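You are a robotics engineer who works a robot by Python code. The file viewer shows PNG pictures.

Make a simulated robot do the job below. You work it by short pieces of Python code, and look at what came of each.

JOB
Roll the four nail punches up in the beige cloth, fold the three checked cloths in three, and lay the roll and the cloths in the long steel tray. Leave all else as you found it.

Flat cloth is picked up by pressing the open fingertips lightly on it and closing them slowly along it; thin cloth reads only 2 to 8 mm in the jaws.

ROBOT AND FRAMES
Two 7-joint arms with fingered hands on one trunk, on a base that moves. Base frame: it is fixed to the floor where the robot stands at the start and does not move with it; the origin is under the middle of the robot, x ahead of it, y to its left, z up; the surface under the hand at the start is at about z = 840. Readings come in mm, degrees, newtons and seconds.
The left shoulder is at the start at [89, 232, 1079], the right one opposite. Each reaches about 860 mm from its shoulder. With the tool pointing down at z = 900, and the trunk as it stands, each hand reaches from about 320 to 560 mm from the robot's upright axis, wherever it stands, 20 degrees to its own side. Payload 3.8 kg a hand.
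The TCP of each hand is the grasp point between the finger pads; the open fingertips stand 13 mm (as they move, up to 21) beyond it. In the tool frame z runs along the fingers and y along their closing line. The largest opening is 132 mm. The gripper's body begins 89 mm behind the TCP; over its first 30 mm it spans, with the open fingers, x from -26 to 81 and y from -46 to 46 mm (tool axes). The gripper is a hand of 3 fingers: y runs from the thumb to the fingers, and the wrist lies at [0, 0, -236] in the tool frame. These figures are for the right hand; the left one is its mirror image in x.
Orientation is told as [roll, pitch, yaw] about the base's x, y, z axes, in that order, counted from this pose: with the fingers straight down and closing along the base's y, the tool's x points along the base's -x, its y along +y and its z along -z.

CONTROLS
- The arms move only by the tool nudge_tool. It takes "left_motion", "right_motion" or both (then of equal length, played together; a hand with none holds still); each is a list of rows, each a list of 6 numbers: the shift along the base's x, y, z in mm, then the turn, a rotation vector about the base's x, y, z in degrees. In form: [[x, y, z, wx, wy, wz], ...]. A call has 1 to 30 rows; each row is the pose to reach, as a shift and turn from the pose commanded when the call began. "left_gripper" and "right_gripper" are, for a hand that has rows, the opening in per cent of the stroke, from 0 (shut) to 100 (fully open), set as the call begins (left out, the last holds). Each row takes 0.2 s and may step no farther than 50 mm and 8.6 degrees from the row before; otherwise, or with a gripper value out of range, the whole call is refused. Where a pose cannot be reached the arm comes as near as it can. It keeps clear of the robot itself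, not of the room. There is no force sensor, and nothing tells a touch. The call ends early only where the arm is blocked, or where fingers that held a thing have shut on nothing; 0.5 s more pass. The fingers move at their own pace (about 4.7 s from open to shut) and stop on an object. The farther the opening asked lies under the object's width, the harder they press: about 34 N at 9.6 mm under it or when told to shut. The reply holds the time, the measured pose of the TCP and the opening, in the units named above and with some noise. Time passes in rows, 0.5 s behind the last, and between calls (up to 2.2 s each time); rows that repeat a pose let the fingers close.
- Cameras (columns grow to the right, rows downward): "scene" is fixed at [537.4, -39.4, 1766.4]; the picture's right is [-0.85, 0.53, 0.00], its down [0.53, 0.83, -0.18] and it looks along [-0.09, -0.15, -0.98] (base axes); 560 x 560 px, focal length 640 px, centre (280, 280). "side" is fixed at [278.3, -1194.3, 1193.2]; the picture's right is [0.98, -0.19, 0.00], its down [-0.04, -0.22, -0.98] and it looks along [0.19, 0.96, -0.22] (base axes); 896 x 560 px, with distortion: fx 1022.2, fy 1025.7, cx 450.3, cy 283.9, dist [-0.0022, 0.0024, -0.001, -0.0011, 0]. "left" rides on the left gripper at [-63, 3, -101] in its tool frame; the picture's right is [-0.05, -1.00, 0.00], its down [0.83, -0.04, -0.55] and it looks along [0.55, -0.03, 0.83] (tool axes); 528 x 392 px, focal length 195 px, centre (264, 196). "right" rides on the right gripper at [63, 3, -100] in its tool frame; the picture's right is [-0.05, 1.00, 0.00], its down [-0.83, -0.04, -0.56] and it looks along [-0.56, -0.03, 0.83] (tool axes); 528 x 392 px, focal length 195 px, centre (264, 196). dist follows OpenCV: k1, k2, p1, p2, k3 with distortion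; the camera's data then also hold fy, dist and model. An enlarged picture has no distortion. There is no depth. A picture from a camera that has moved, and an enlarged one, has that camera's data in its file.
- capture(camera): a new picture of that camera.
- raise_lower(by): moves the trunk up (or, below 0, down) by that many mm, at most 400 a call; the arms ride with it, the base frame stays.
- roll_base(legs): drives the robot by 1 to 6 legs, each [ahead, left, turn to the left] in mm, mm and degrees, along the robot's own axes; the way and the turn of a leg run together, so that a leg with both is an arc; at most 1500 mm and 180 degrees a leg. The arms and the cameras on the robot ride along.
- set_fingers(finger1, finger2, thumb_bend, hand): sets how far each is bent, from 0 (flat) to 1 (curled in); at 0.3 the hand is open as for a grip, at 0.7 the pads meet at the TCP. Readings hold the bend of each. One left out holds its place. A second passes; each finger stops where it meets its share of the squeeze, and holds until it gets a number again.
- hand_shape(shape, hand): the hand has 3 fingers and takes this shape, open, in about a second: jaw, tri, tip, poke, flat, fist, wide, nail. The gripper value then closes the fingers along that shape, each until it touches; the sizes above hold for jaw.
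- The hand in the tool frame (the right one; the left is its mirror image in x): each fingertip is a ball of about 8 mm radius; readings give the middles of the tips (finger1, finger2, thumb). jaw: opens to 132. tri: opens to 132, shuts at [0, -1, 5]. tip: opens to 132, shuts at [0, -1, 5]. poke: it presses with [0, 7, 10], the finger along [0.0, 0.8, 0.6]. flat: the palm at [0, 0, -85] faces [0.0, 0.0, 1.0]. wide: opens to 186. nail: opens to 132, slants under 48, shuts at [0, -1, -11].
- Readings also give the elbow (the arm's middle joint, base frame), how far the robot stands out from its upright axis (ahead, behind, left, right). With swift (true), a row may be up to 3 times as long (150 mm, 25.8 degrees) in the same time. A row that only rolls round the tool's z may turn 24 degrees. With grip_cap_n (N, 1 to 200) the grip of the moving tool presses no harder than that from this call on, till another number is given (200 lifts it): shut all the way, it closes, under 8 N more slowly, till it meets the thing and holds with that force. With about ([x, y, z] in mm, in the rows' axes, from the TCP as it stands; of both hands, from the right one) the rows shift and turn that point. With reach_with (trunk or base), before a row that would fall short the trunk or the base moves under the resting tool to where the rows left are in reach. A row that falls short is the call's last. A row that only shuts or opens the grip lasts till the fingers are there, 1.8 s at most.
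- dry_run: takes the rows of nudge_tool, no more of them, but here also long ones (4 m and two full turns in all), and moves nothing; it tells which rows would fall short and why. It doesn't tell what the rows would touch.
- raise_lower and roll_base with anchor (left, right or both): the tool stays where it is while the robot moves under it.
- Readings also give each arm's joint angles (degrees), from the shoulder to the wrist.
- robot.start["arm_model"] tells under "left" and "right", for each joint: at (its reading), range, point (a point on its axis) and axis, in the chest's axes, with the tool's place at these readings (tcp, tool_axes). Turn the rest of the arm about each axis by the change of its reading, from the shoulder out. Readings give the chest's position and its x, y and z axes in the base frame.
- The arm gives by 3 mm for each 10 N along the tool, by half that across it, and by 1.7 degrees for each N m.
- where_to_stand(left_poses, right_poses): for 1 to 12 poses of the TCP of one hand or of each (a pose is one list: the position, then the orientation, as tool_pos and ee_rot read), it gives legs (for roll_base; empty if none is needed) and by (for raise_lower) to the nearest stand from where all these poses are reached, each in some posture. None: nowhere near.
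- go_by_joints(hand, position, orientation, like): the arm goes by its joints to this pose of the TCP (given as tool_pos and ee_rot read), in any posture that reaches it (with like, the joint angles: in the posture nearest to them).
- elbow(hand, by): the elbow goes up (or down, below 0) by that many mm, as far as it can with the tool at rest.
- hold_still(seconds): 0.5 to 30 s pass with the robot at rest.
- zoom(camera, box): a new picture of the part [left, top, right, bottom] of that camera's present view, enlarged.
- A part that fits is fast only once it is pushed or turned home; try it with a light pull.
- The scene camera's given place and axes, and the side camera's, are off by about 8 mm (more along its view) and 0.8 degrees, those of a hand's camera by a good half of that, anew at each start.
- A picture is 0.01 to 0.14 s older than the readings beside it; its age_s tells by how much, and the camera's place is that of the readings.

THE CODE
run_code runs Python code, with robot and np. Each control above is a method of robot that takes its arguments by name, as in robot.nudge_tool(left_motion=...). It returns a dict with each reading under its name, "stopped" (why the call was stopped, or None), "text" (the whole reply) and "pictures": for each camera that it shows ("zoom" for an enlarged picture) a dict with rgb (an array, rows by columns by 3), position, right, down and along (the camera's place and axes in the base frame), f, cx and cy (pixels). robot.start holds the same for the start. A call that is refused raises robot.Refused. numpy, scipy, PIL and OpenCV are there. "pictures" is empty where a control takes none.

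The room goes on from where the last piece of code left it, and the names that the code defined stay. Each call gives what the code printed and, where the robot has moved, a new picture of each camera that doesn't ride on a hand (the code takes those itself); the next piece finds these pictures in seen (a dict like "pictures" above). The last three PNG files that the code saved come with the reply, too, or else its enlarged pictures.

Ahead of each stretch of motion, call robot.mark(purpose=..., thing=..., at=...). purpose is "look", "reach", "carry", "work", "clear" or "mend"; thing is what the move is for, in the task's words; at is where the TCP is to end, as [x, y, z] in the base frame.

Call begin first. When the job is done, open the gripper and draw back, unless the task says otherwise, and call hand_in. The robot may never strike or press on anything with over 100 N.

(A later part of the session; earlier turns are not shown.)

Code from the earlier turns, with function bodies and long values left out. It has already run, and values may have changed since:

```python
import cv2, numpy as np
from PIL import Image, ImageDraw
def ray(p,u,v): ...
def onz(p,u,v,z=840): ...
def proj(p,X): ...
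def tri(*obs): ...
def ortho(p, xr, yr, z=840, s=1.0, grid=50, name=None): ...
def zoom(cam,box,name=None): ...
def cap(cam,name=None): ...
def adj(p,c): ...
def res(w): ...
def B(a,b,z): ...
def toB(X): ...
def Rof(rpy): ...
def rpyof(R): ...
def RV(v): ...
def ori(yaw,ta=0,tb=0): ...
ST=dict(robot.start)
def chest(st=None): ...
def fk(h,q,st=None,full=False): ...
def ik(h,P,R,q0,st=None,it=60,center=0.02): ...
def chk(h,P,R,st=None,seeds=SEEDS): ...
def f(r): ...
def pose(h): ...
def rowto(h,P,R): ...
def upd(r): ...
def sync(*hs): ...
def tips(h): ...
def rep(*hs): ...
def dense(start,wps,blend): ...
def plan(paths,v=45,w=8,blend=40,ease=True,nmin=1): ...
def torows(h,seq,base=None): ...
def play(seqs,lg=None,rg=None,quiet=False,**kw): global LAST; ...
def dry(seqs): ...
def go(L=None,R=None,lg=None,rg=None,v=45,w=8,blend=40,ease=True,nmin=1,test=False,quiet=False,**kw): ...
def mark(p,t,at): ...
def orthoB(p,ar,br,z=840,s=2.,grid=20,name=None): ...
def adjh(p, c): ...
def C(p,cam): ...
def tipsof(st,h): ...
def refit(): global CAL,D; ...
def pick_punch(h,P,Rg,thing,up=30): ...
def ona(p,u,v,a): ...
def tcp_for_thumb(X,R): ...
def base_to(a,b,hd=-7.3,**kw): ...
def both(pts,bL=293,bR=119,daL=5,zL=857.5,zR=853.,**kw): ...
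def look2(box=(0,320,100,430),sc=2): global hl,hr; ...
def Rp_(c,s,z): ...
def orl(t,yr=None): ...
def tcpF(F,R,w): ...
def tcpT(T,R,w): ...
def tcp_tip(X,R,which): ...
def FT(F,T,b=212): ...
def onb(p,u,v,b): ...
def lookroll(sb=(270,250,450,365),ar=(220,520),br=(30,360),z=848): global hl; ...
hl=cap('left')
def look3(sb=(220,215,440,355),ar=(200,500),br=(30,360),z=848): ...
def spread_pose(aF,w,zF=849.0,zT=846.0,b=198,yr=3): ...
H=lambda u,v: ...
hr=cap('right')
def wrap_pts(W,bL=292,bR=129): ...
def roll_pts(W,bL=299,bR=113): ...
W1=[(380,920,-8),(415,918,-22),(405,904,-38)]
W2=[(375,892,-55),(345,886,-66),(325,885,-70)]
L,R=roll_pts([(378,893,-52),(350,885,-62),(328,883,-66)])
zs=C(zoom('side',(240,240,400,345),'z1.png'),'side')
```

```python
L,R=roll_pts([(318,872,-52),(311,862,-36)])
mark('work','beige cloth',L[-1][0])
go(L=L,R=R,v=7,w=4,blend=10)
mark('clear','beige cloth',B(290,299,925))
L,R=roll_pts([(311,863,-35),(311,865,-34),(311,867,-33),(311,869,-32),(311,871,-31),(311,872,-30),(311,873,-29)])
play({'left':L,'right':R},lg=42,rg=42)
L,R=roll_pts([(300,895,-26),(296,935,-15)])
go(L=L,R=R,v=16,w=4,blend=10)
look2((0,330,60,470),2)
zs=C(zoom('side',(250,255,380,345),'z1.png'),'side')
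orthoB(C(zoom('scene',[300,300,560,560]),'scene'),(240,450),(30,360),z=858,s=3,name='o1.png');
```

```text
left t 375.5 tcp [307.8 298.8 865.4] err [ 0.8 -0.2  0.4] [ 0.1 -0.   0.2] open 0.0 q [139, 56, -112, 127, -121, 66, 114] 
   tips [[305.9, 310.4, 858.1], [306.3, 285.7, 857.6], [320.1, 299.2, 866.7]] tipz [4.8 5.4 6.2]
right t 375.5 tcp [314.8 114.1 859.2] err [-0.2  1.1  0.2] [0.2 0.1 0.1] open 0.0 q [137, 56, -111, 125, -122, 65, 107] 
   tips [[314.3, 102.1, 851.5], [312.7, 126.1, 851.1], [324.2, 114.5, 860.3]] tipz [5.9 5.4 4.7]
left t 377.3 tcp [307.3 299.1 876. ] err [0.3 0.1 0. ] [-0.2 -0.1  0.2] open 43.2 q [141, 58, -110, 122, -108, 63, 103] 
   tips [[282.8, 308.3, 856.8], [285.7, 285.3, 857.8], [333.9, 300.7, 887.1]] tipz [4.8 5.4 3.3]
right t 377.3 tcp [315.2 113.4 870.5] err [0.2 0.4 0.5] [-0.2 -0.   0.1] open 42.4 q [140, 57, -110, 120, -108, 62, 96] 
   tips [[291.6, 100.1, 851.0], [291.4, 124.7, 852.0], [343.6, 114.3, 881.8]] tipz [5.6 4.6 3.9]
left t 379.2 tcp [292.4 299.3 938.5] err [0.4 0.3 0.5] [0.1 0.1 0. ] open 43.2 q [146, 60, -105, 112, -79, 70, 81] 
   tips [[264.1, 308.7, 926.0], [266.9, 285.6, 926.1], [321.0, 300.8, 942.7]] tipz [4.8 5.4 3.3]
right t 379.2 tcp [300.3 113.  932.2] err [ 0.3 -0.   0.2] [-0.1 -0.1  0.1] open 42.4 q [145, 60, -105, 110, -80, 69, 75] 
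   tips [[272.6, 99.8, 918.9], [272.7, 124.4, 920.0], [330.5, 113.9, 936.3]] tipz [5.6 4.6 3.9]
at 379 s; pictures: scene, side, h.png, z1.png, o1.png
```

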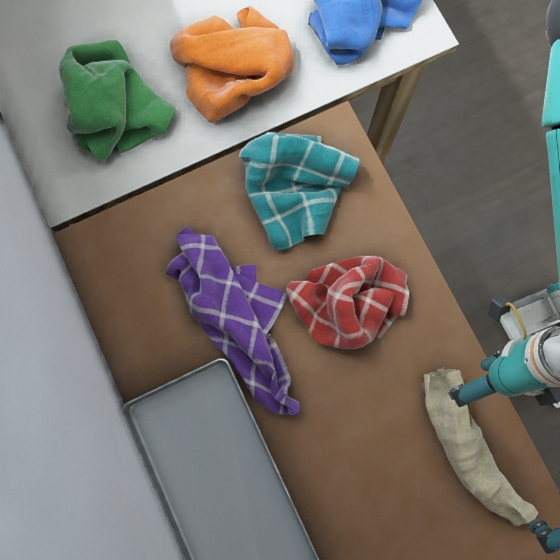

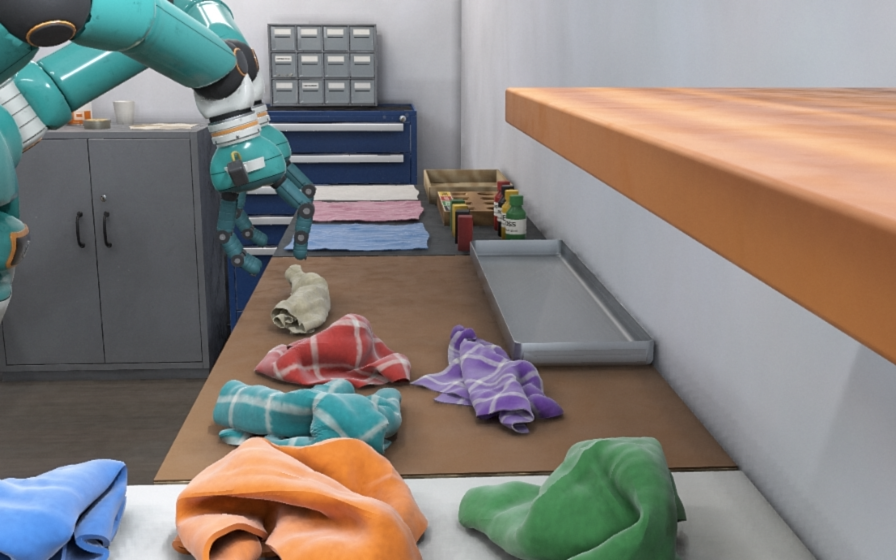

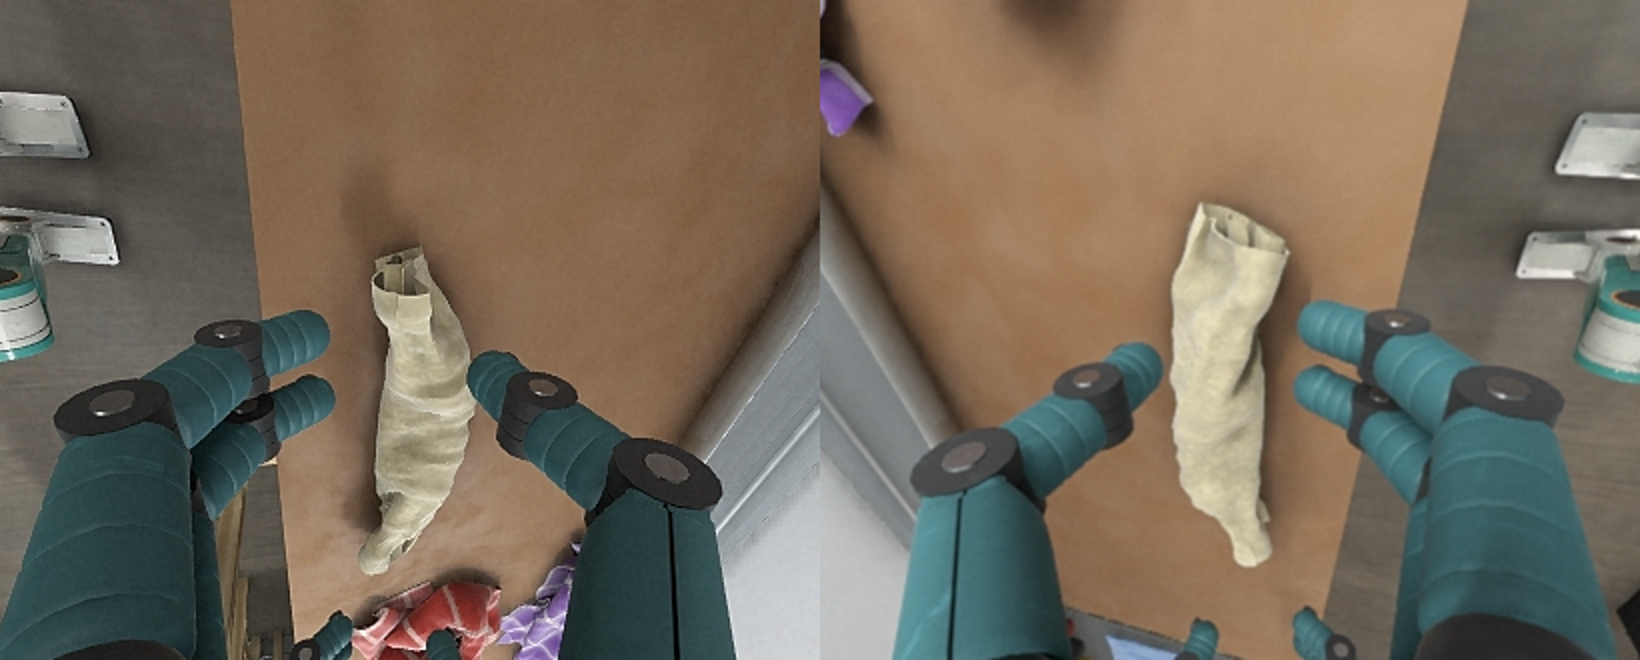

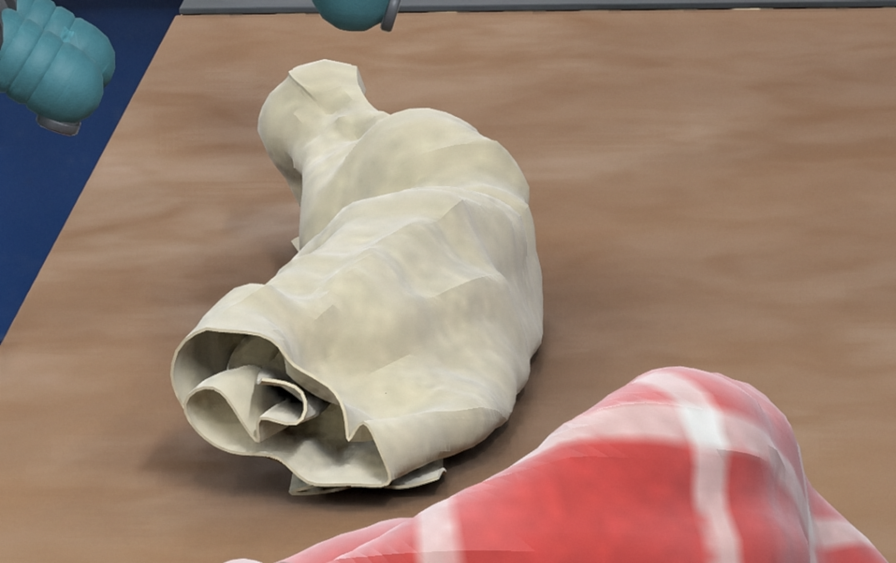

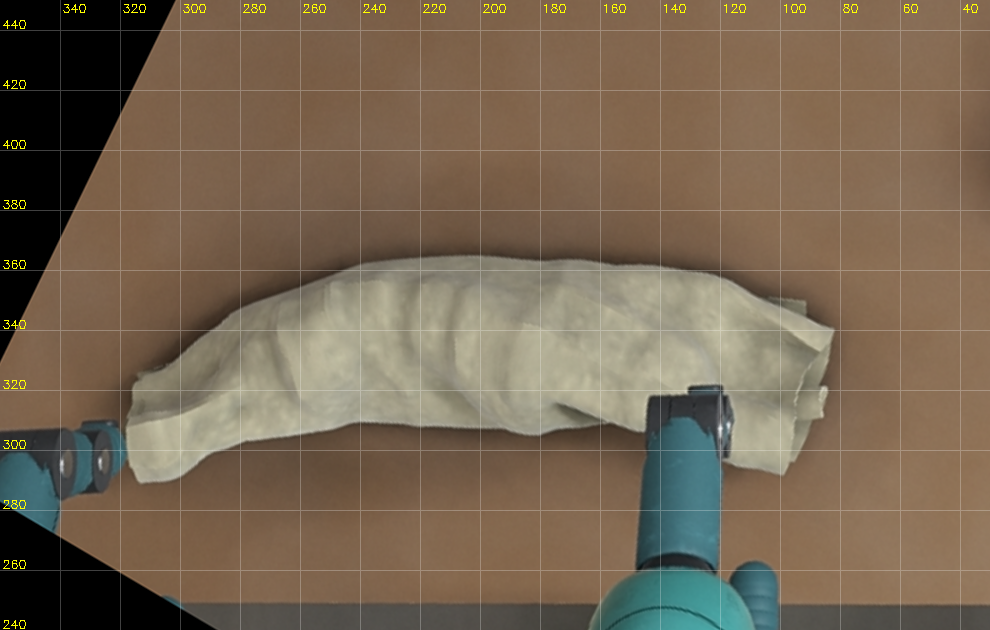

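```python
zc=C(zoom('scene',[150,205,370,425]),'scene')
orthoB(zc,(420,640),(-290,70),z=848,s=3.5,name='o1.png')
zc2=C(zoom('scene',[225,120,455,360]),'scene')
orthoB(zc2,(240,480),(-360,30),z=855,s=3.3,name='o2.png')
zs=C(zoom('side',(400,310,580,440),'z1.png'),'side')
```

```text
at 379 s; pictures: o1.png, o2.png, z1.png
```

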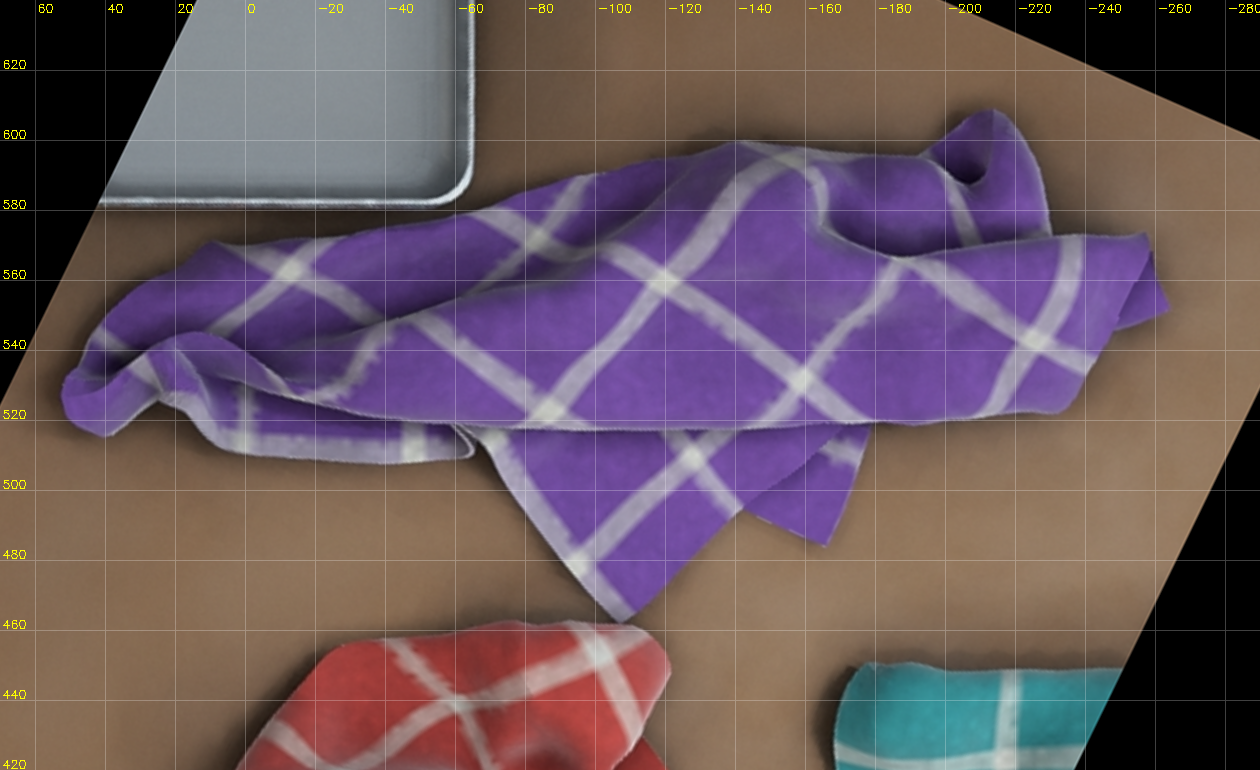

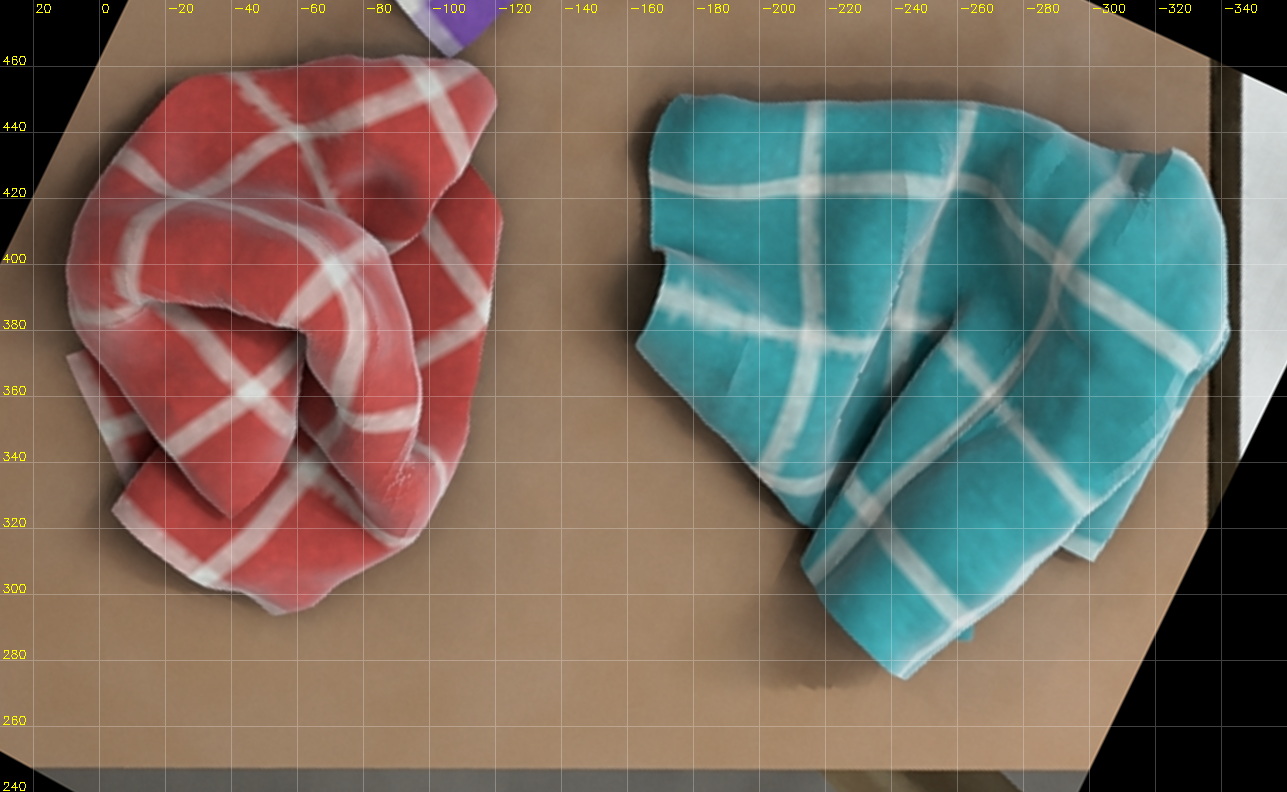

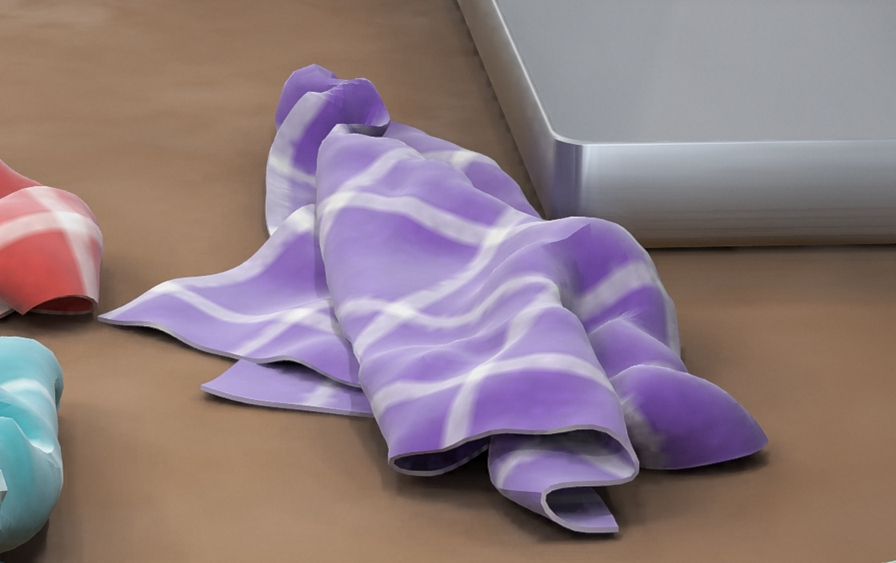

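```python
zs=C(zoom('side',(200,290,430,434)),'side')
print(onb(zs,(352-200)*896/230,(314-290)*896/230,-60).round(0))
mark('reach','purple checked cloth',B(480,-110,930))
go(L=[(B(335,290,965),ori(40,0,0))],R=[(B(318,125,965),ori(125,0,0))],lg=30,rg=26,w=8.4,quiet=True)
base_to(-52,-40,hd=-7.3)
go(L=[(B(520,32,905),ori(0,0,0))],R=[(B(487,-108,895),ori(130,0,0))],w=8.4)
look2((0,330,60,470),2)
def two_ortho(la,lb,ra,rb,zl=846,zr=840,s=5,name='o1.png'):
    orthoB(C(hl,'left'),la,lb,z=zl,s=s,grid=10,name='/tmp/a.png');orthoB(C(hr,'right'),ra,rb,z=zr,s=s,grid=10,name='/tmp/b.png')
    A=np.array(Image.open('/tmp/a.png'));Bm=np.array(Image.open('/tmp/b.png'));import os;os.remove('/tmp/a.png');os.remove('/tmp/b.png')
    Image.fromarray(np.hstack([A,Bm])).save(name)
two_ortho((470,590),(-50,80),(430,550),(-180,-50),zl=852)
zs=C(zoom('side',(400,290,560,400),'z1.png'),'side')
```

```text
[400. -60. 908.]
[167.16486375868533, -245.31610383415355, 0.0] None [-48.1 -36.4   0. ] [-52.3, -30.0, -7.3]
left t 384.4 tcp [505.   47.4 965.4] err [0. 0. 0.] [0. 0. 0.] open 31.1 q [139, 51, -97, 83, -64, 85, 7] 
   tips [[498.6, 72.9, 960.3], [481.2, 57.1, 958.7], [520.4, 28.8, 961.3]] tipz [5.1 6.8 4.1]
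right t 384.4 tcp [ 488.4 -117.3  965.4] err [0. 0. 0.] [0. 0. 0.] open 26.3 q [140, 53, -96, 87, -64, 84, 25] 
   tips [[478.1, -139.0, 960.3], [464.4, -118.8, 961.1], [506.4, -104.9, 961.6]] tipz [5.  4.3 3.8]
left t 386.2 tcp [520.6  31.  904.5] err [ 0.6 -1.  -0.5] [-0.1 -0.  -0. ] open 31.1 q [130, 47, -93, 81, -71, 83, -31] 
   tips [[532.2, 54.5, 899.4], [508.7, 53.7, 897.7], [520.4, 6.8, 900.4]] tipz [5.1 6.8 4.1]
right t 386.2 tcp [ 487.4 -108.5  894.3] err [ 0.4 -0.5 -0.7] [ 0.2  0.1 -0.1] open 26.3 q [133, 51, -98, 90, -69, 78, 24] 
   tips [[479.1, -131.0, 889.3], [463.7, -112.1, 890.0], [504.4, -94.6, 890.5]] tipz [5.  4.3 3.8]
at 386 s; pictures: scene, side, h.png, o1.png, z1.png
```

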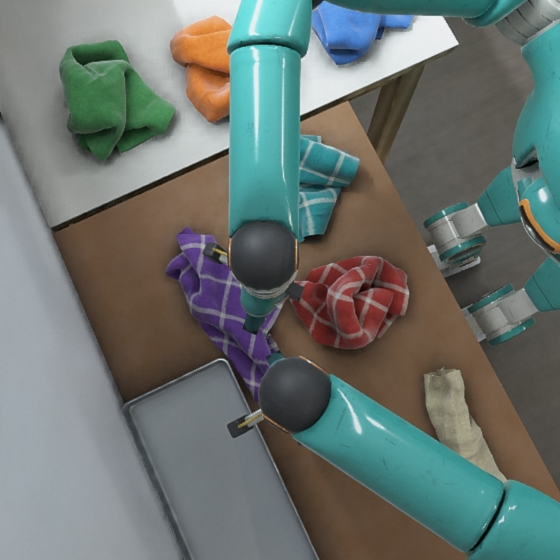

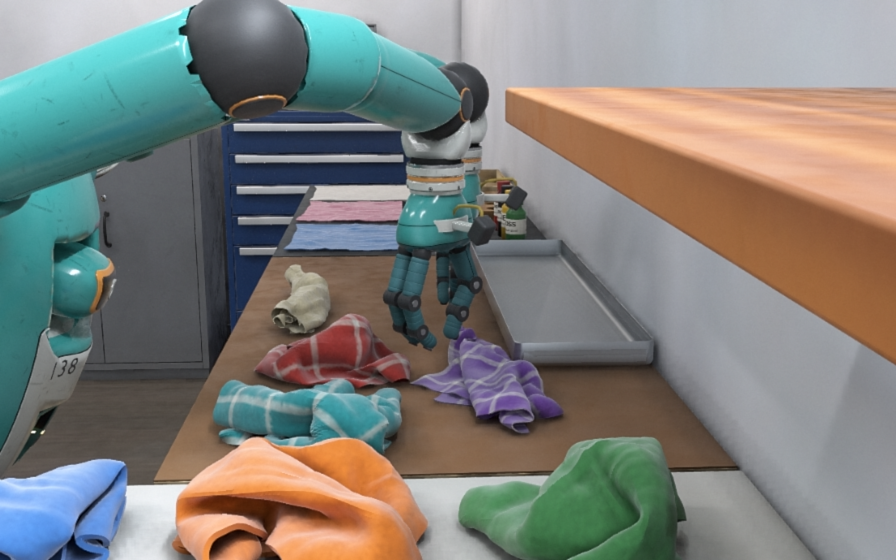

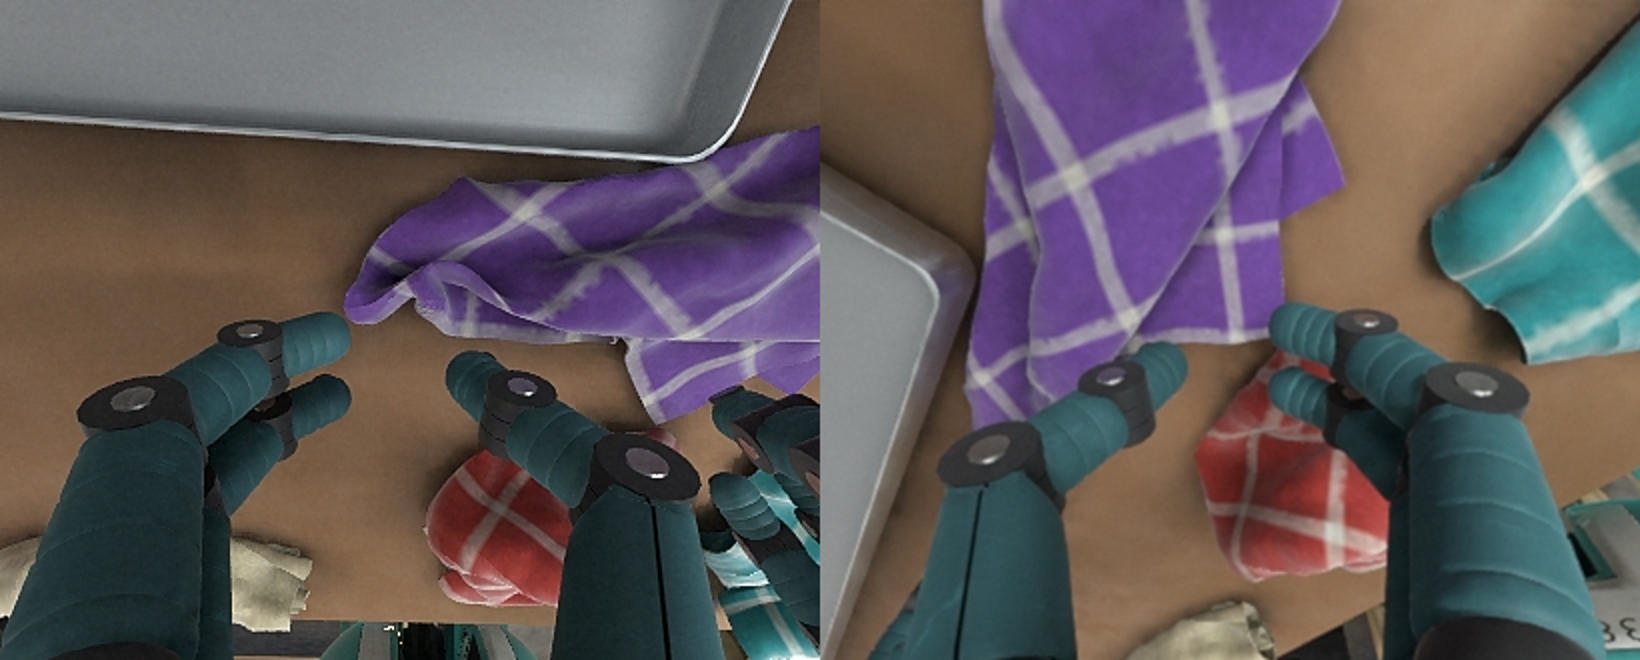

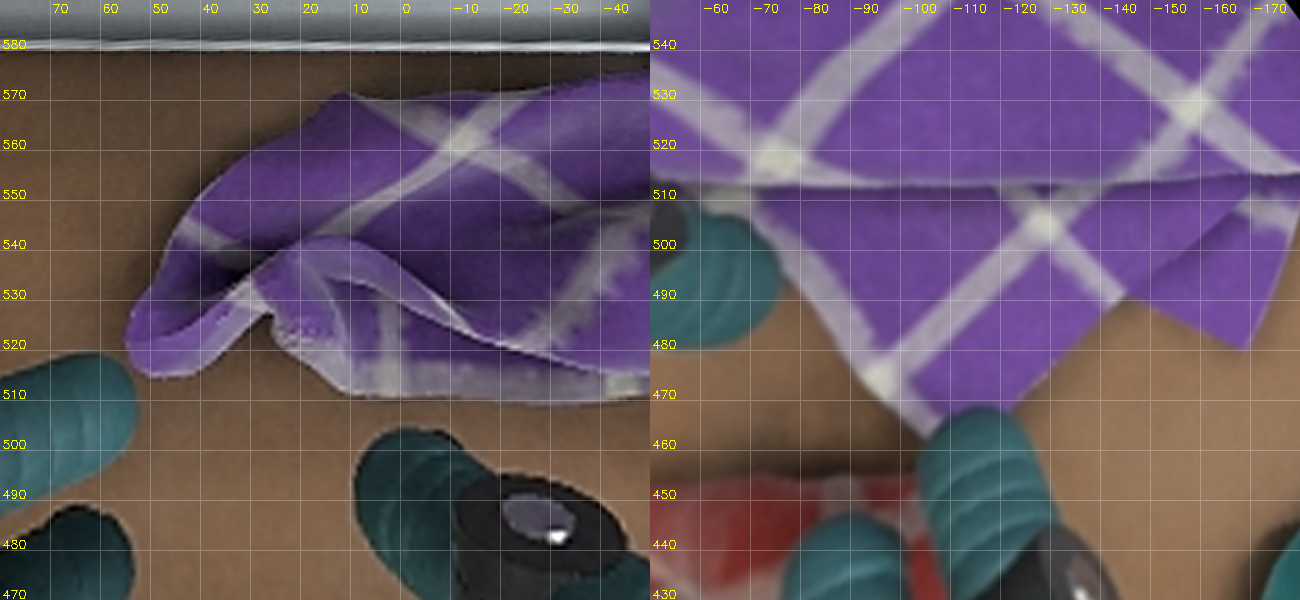

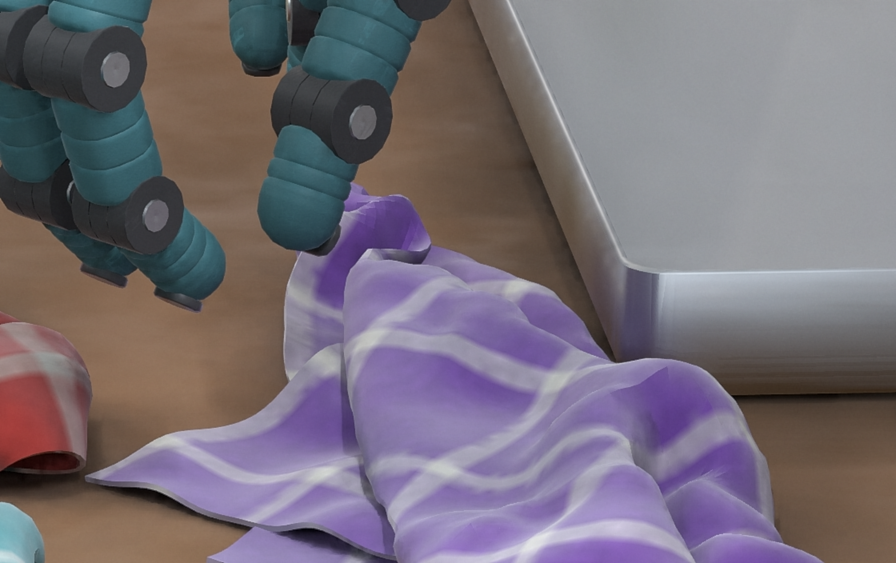

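```python
zl=zoom('left',(215,90,335,190),'z1.png')
print(zl['rgb'].shape)
hr=cap('right');print(proj(C(hr,'right'),B(525,35,855)))
u,v=proj(C(hr,'right'),B(525,35,855))
zoom('right',(max(u-50,0),v-40,max(u-50,0)+100,v+35),'z2.png');
```

```text
(392, 528, 3)
[156.5 239. ]
at 386 s; pictures: z1.png, z2.png
```

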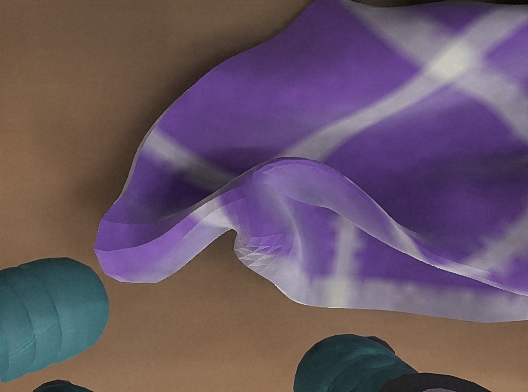

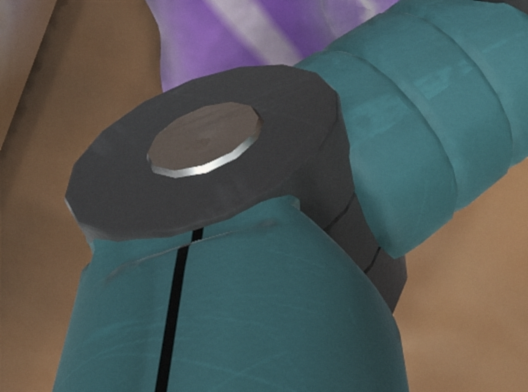

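```python
RL=ori(90,0,0);RR=ori(131,1.2,1.0)
GL=B(526,38,860);GR=B(487.5,-106.5,851)
mark('reach','purple checked cloth',GL)
go(L=[(B(526,38,892),RL)],R=[(B(484,-109,880),RR)],rg=24,w=8.4,quiet=True)
go(L=[(GL,RL)],R=[(GR,RR)],v=12)
look2((40,300,110,420),2.6)
```

```text
left t 390.6 tcp [526.3  37.7 859.7] err [ 0.3 -0.3 -0.3] [ 0.2 -0.1 -0. ] open 31.1 q [133, 46, -105, 81, -66, 73, 56] 
   tips [[502.8, 49.3, 854.6], [503.6, 25.8, 852.8], [550.5, 37.5, 855.6]] tipz [5.1 6.8 4.1]
right t 390.6 tcp [ 487.7 -106.7  851.9] err [ 0.2 -0.2  0.9] [ 0.1 -0.  -0.1] open 24.8 q [131, 48, -100, 89, -71, 74, 23] 
   tips [[480.1, -128.6, 847.2], [463.9, -110.7, 848.2], [502.8, -93.7, 847.1]] tipz [5.2 4.3 4.3]
at 391 s; pictures: scene, side, h.png
```

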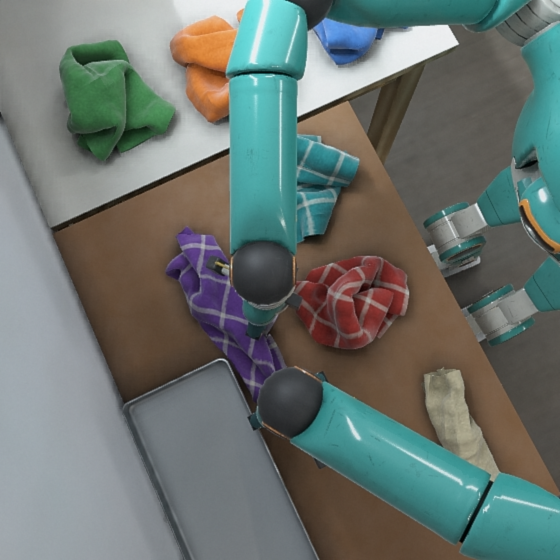

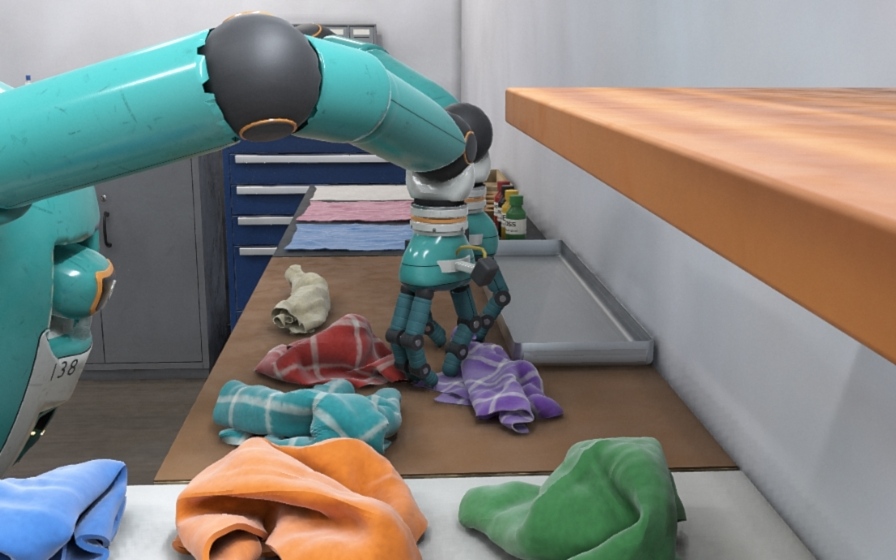

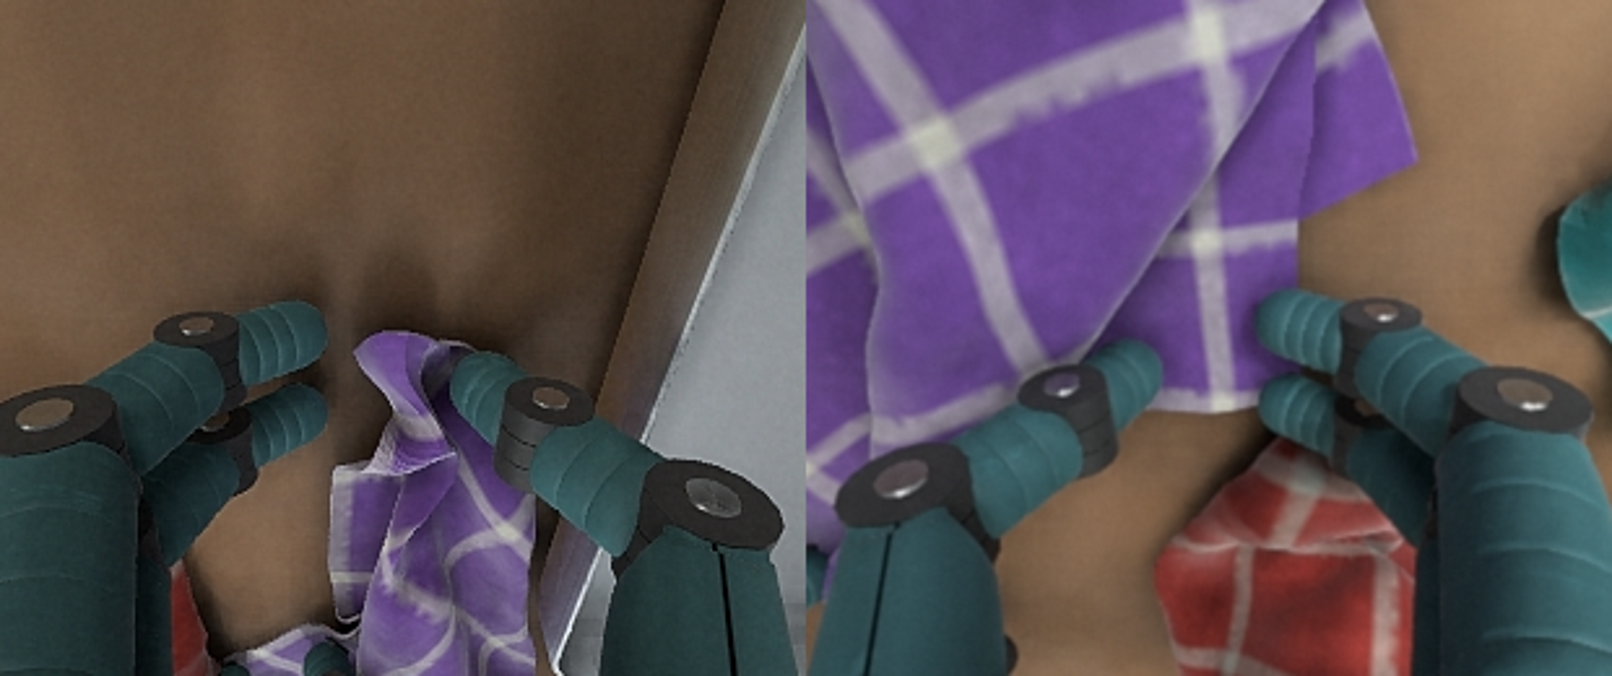

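```python
GR=B(487.5,-106.5,849.6);GL=B(527,38,859)
play({'left':[(GL,RL)]*3,'right':[(GR,RR)]*3},lg=0,rg=0,grip_cap_n=22)
mark('work','purple checked cloth',B(505,30,905))
go(L=[(B(520,38,900),RL)],R=[(B(492,-106,890),ori(140,0,0))],v=14)
look2((0,330,60,470),2)
zs=C(zoom('side',(400,290,580,420),'z1.png'),'side')
```

```text
left t 391.7 tcp [527.3  37.1 859.5] err [ 0.3 -0.9  0.5] [ 0.2 -0.1 -0. ] open 1.5 q [133, 45, -105, 80, -66, 73, 56] 
   tips [[518.4, 48.9, 853.6], [519.5, 24.8, 853.7], [539.0, 36.9, 854.9]] tipz [5.9 5.7 4.6]
right t 391.7 tcp [ 487.7 -106.5  851.7] err [0.2 0.  2.1] [ 0.1 -0.  -0.1] open 4.3 q [131, 48, -100, 90, -71, 74, 23] 
   tips [[488.9, -121.3, 846.3], [471.7, -104.6, 846.7], [494.7, -100.4, 848.0]] tipz [5.6 5.3 3.5]
left t 393.2 tcp [520.1  37.5 900.3] err [ 0.1 -0.5  0.3] [ 0.2 -0.1 -0. ] open 0.0 q [136, 47, -103, 81, -64, 77, 56] 
   tips [[516.7, 50.3, 894.2], [515.9, 24.7, 892.8], [526.6, 37.8, 895.4]] tipz [6.1 7.4 4.9]
right t 393.2 tcp [ 492.5 -106.5  890.4] err [ 0.5 -0.5  0.4] [0.2 0.2 0.1] open 0.0 q [133, 50, -97, 89, -69, 78, 13] 
   tips [[499.7, -117.6, 884.0], [480.8, -102.2, 884.2], [497.1, -100.3, 886.5]] tipz [6.3 6.3 3.9]
at 393 s; pictures: scene, side, h.png, z1.png
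```

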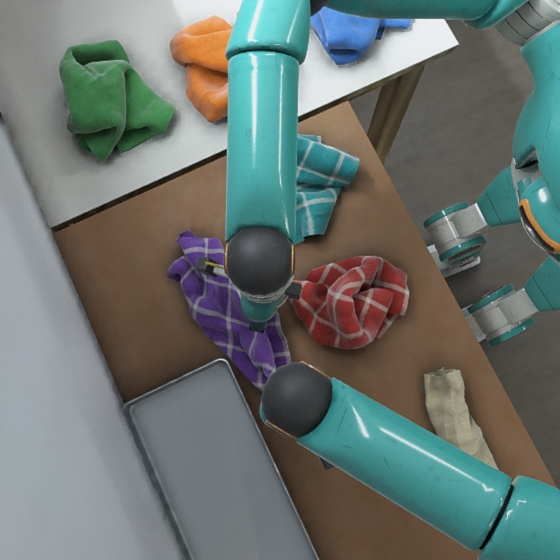

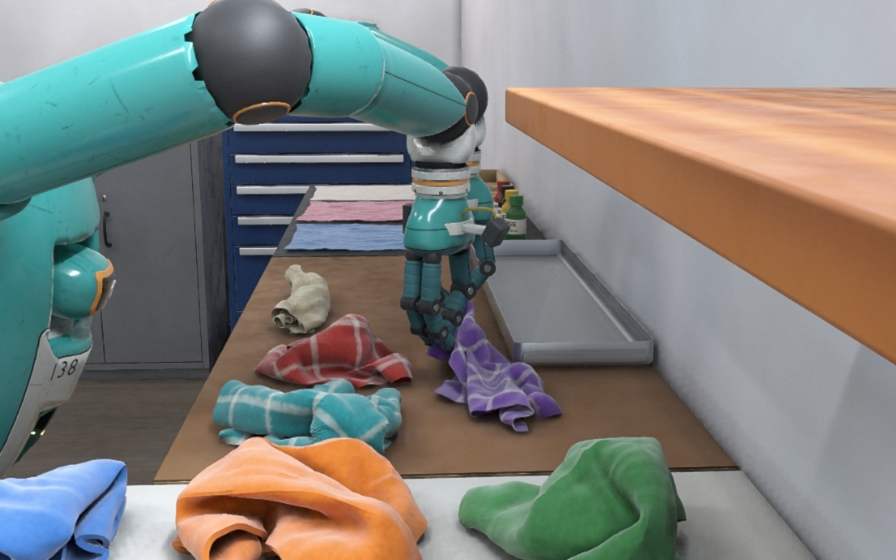

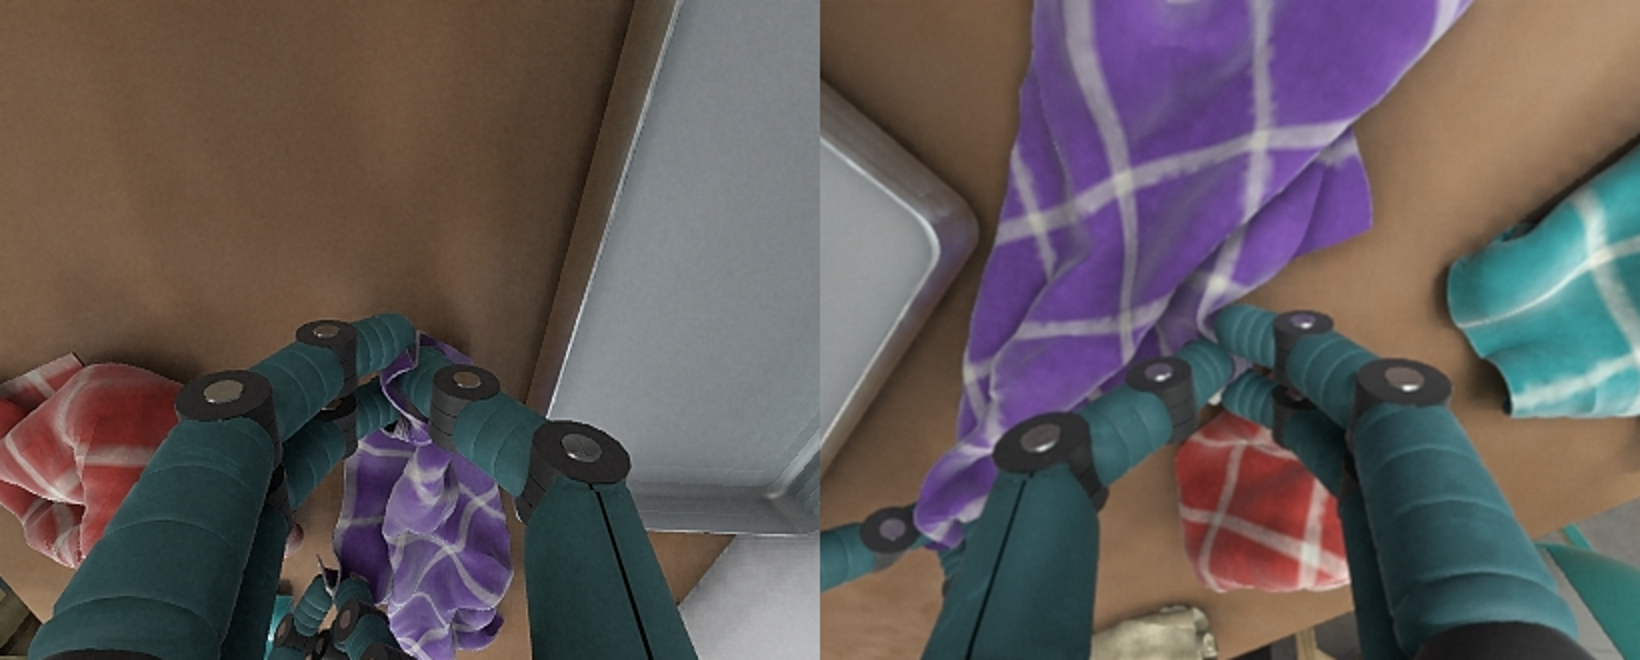

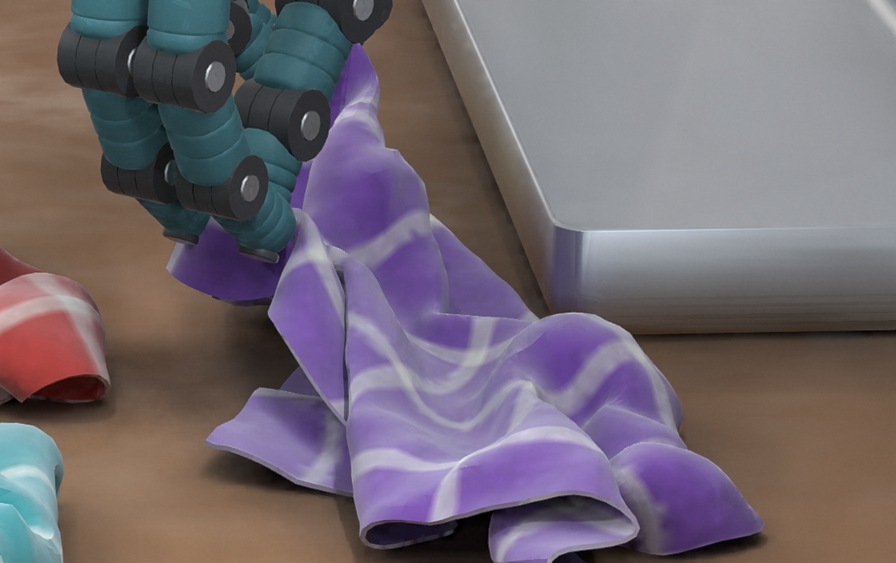

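```python
L=[(B(522,32,990),ori(90,-10,0)),(B(525,24,1112),ori(90,-30,0))]
R=[(B(515,-125,985),ori(165,-10,0)),(B(520,-148,1112),ori(180,-30,0))]
s=go(L=L,R=R,v=35,w=7,blend=40,test=True)
mark('work','purple checked cloth',B(525,24,1112))
if 'short' not in dry(s): play(s)
look2((0,392,0,528),1.5)
zs=C(zoom('side',(330,90,650,420),'z1.png'),'side')
```

```text
10 rows every row is in reach
left t 395.7 tcp [ 525.3   23.2 1111.7] err [ 0.3 -0.8 -0.3] [ 0.1 -0.   0. ] open 0.0 q [155, 55, -94, 93, -80, 82, 70] 
   tips [[525.4, 36.0, 1104.7], [525.0, 11.5, 1104.7], [533.4, 23.5, 1110.7]] tipz [6.1 5.9 4.9]
right t 395.7 tcp [ 520.4 -148.5 1111.9] err [ 0.4 -0.5 -0.1] [-0.3  0.2 -0. ] open 0.0 q [152, 63, -90, 98, -82, 85, -24] 
   tips [[533.4, -152.8, 1113.9], [513.1, -151.3, 1101.7], [522.3, -141.2, 1108.5]] tipz [4.8 5.2 3.9]
at 396 s; pictures: scene, side, h.png, z1.png
```

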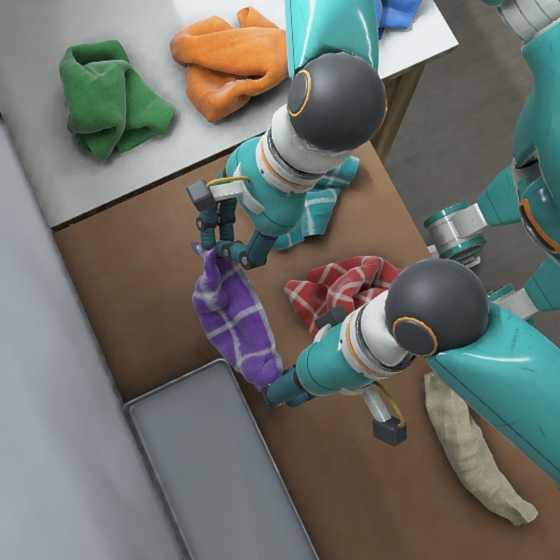

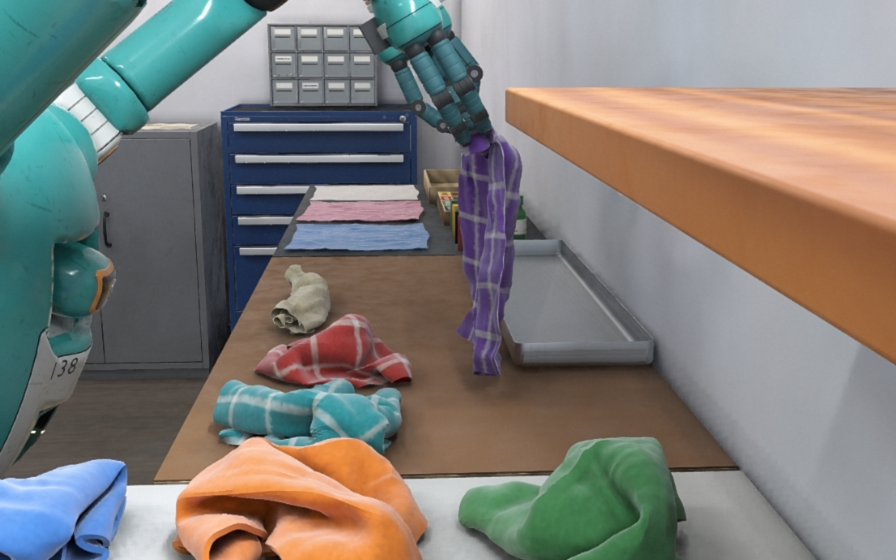

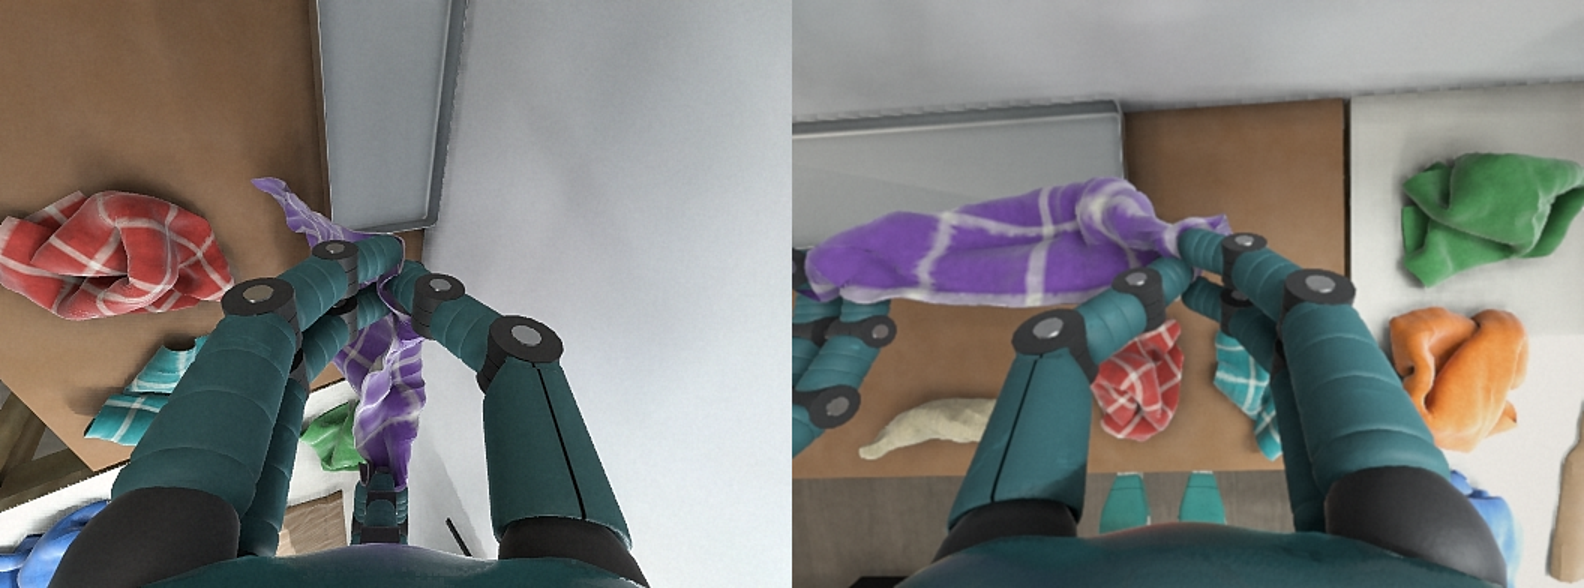

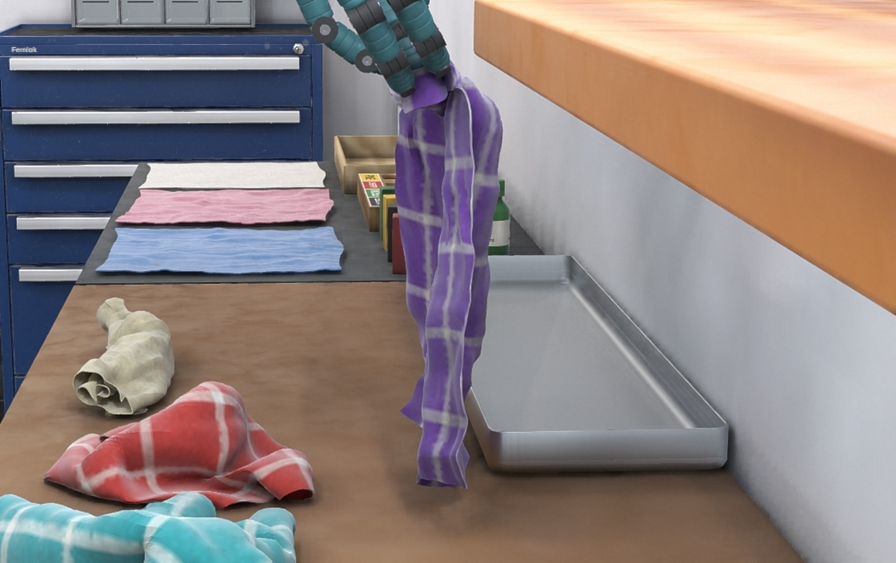

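```python
hlC=C(hl,'left');hrC=C(hr,'right')
X,r=tri((zs,400,410),(hlC,252/1.5,180/1.5));print('LL',toB(X).round(0),r)
X,r=tri((zs,467,488),(hrC,(1226-792)/1.5,215/1.5));print('LR',toB(X).round(0),r)
for p,b in[((467,488),-170),((418,484),-160),((500,130),-60),((445,112),-150)]: print(p,onb(zs,*p,b).round(0))
zr=zoom('right',(0,90,320,230),'z2.png')
zc=zoom('scene',(160,200,330,420),'z3.png')
```

```text
LL [517.  11. 866.] [10.5, 10.5]
LR [ 567. -190.  879.] [17.4, 17.4]
(467, 488) [ 552. -170.  870.]
(418, 484) [ 524. -160.  870.]
(500, 130) [ 582.  -60. 1068.]
(445, 112) [ 538. -150. 1089.]
at 398 s; pictures: z2.png, z3.png
```

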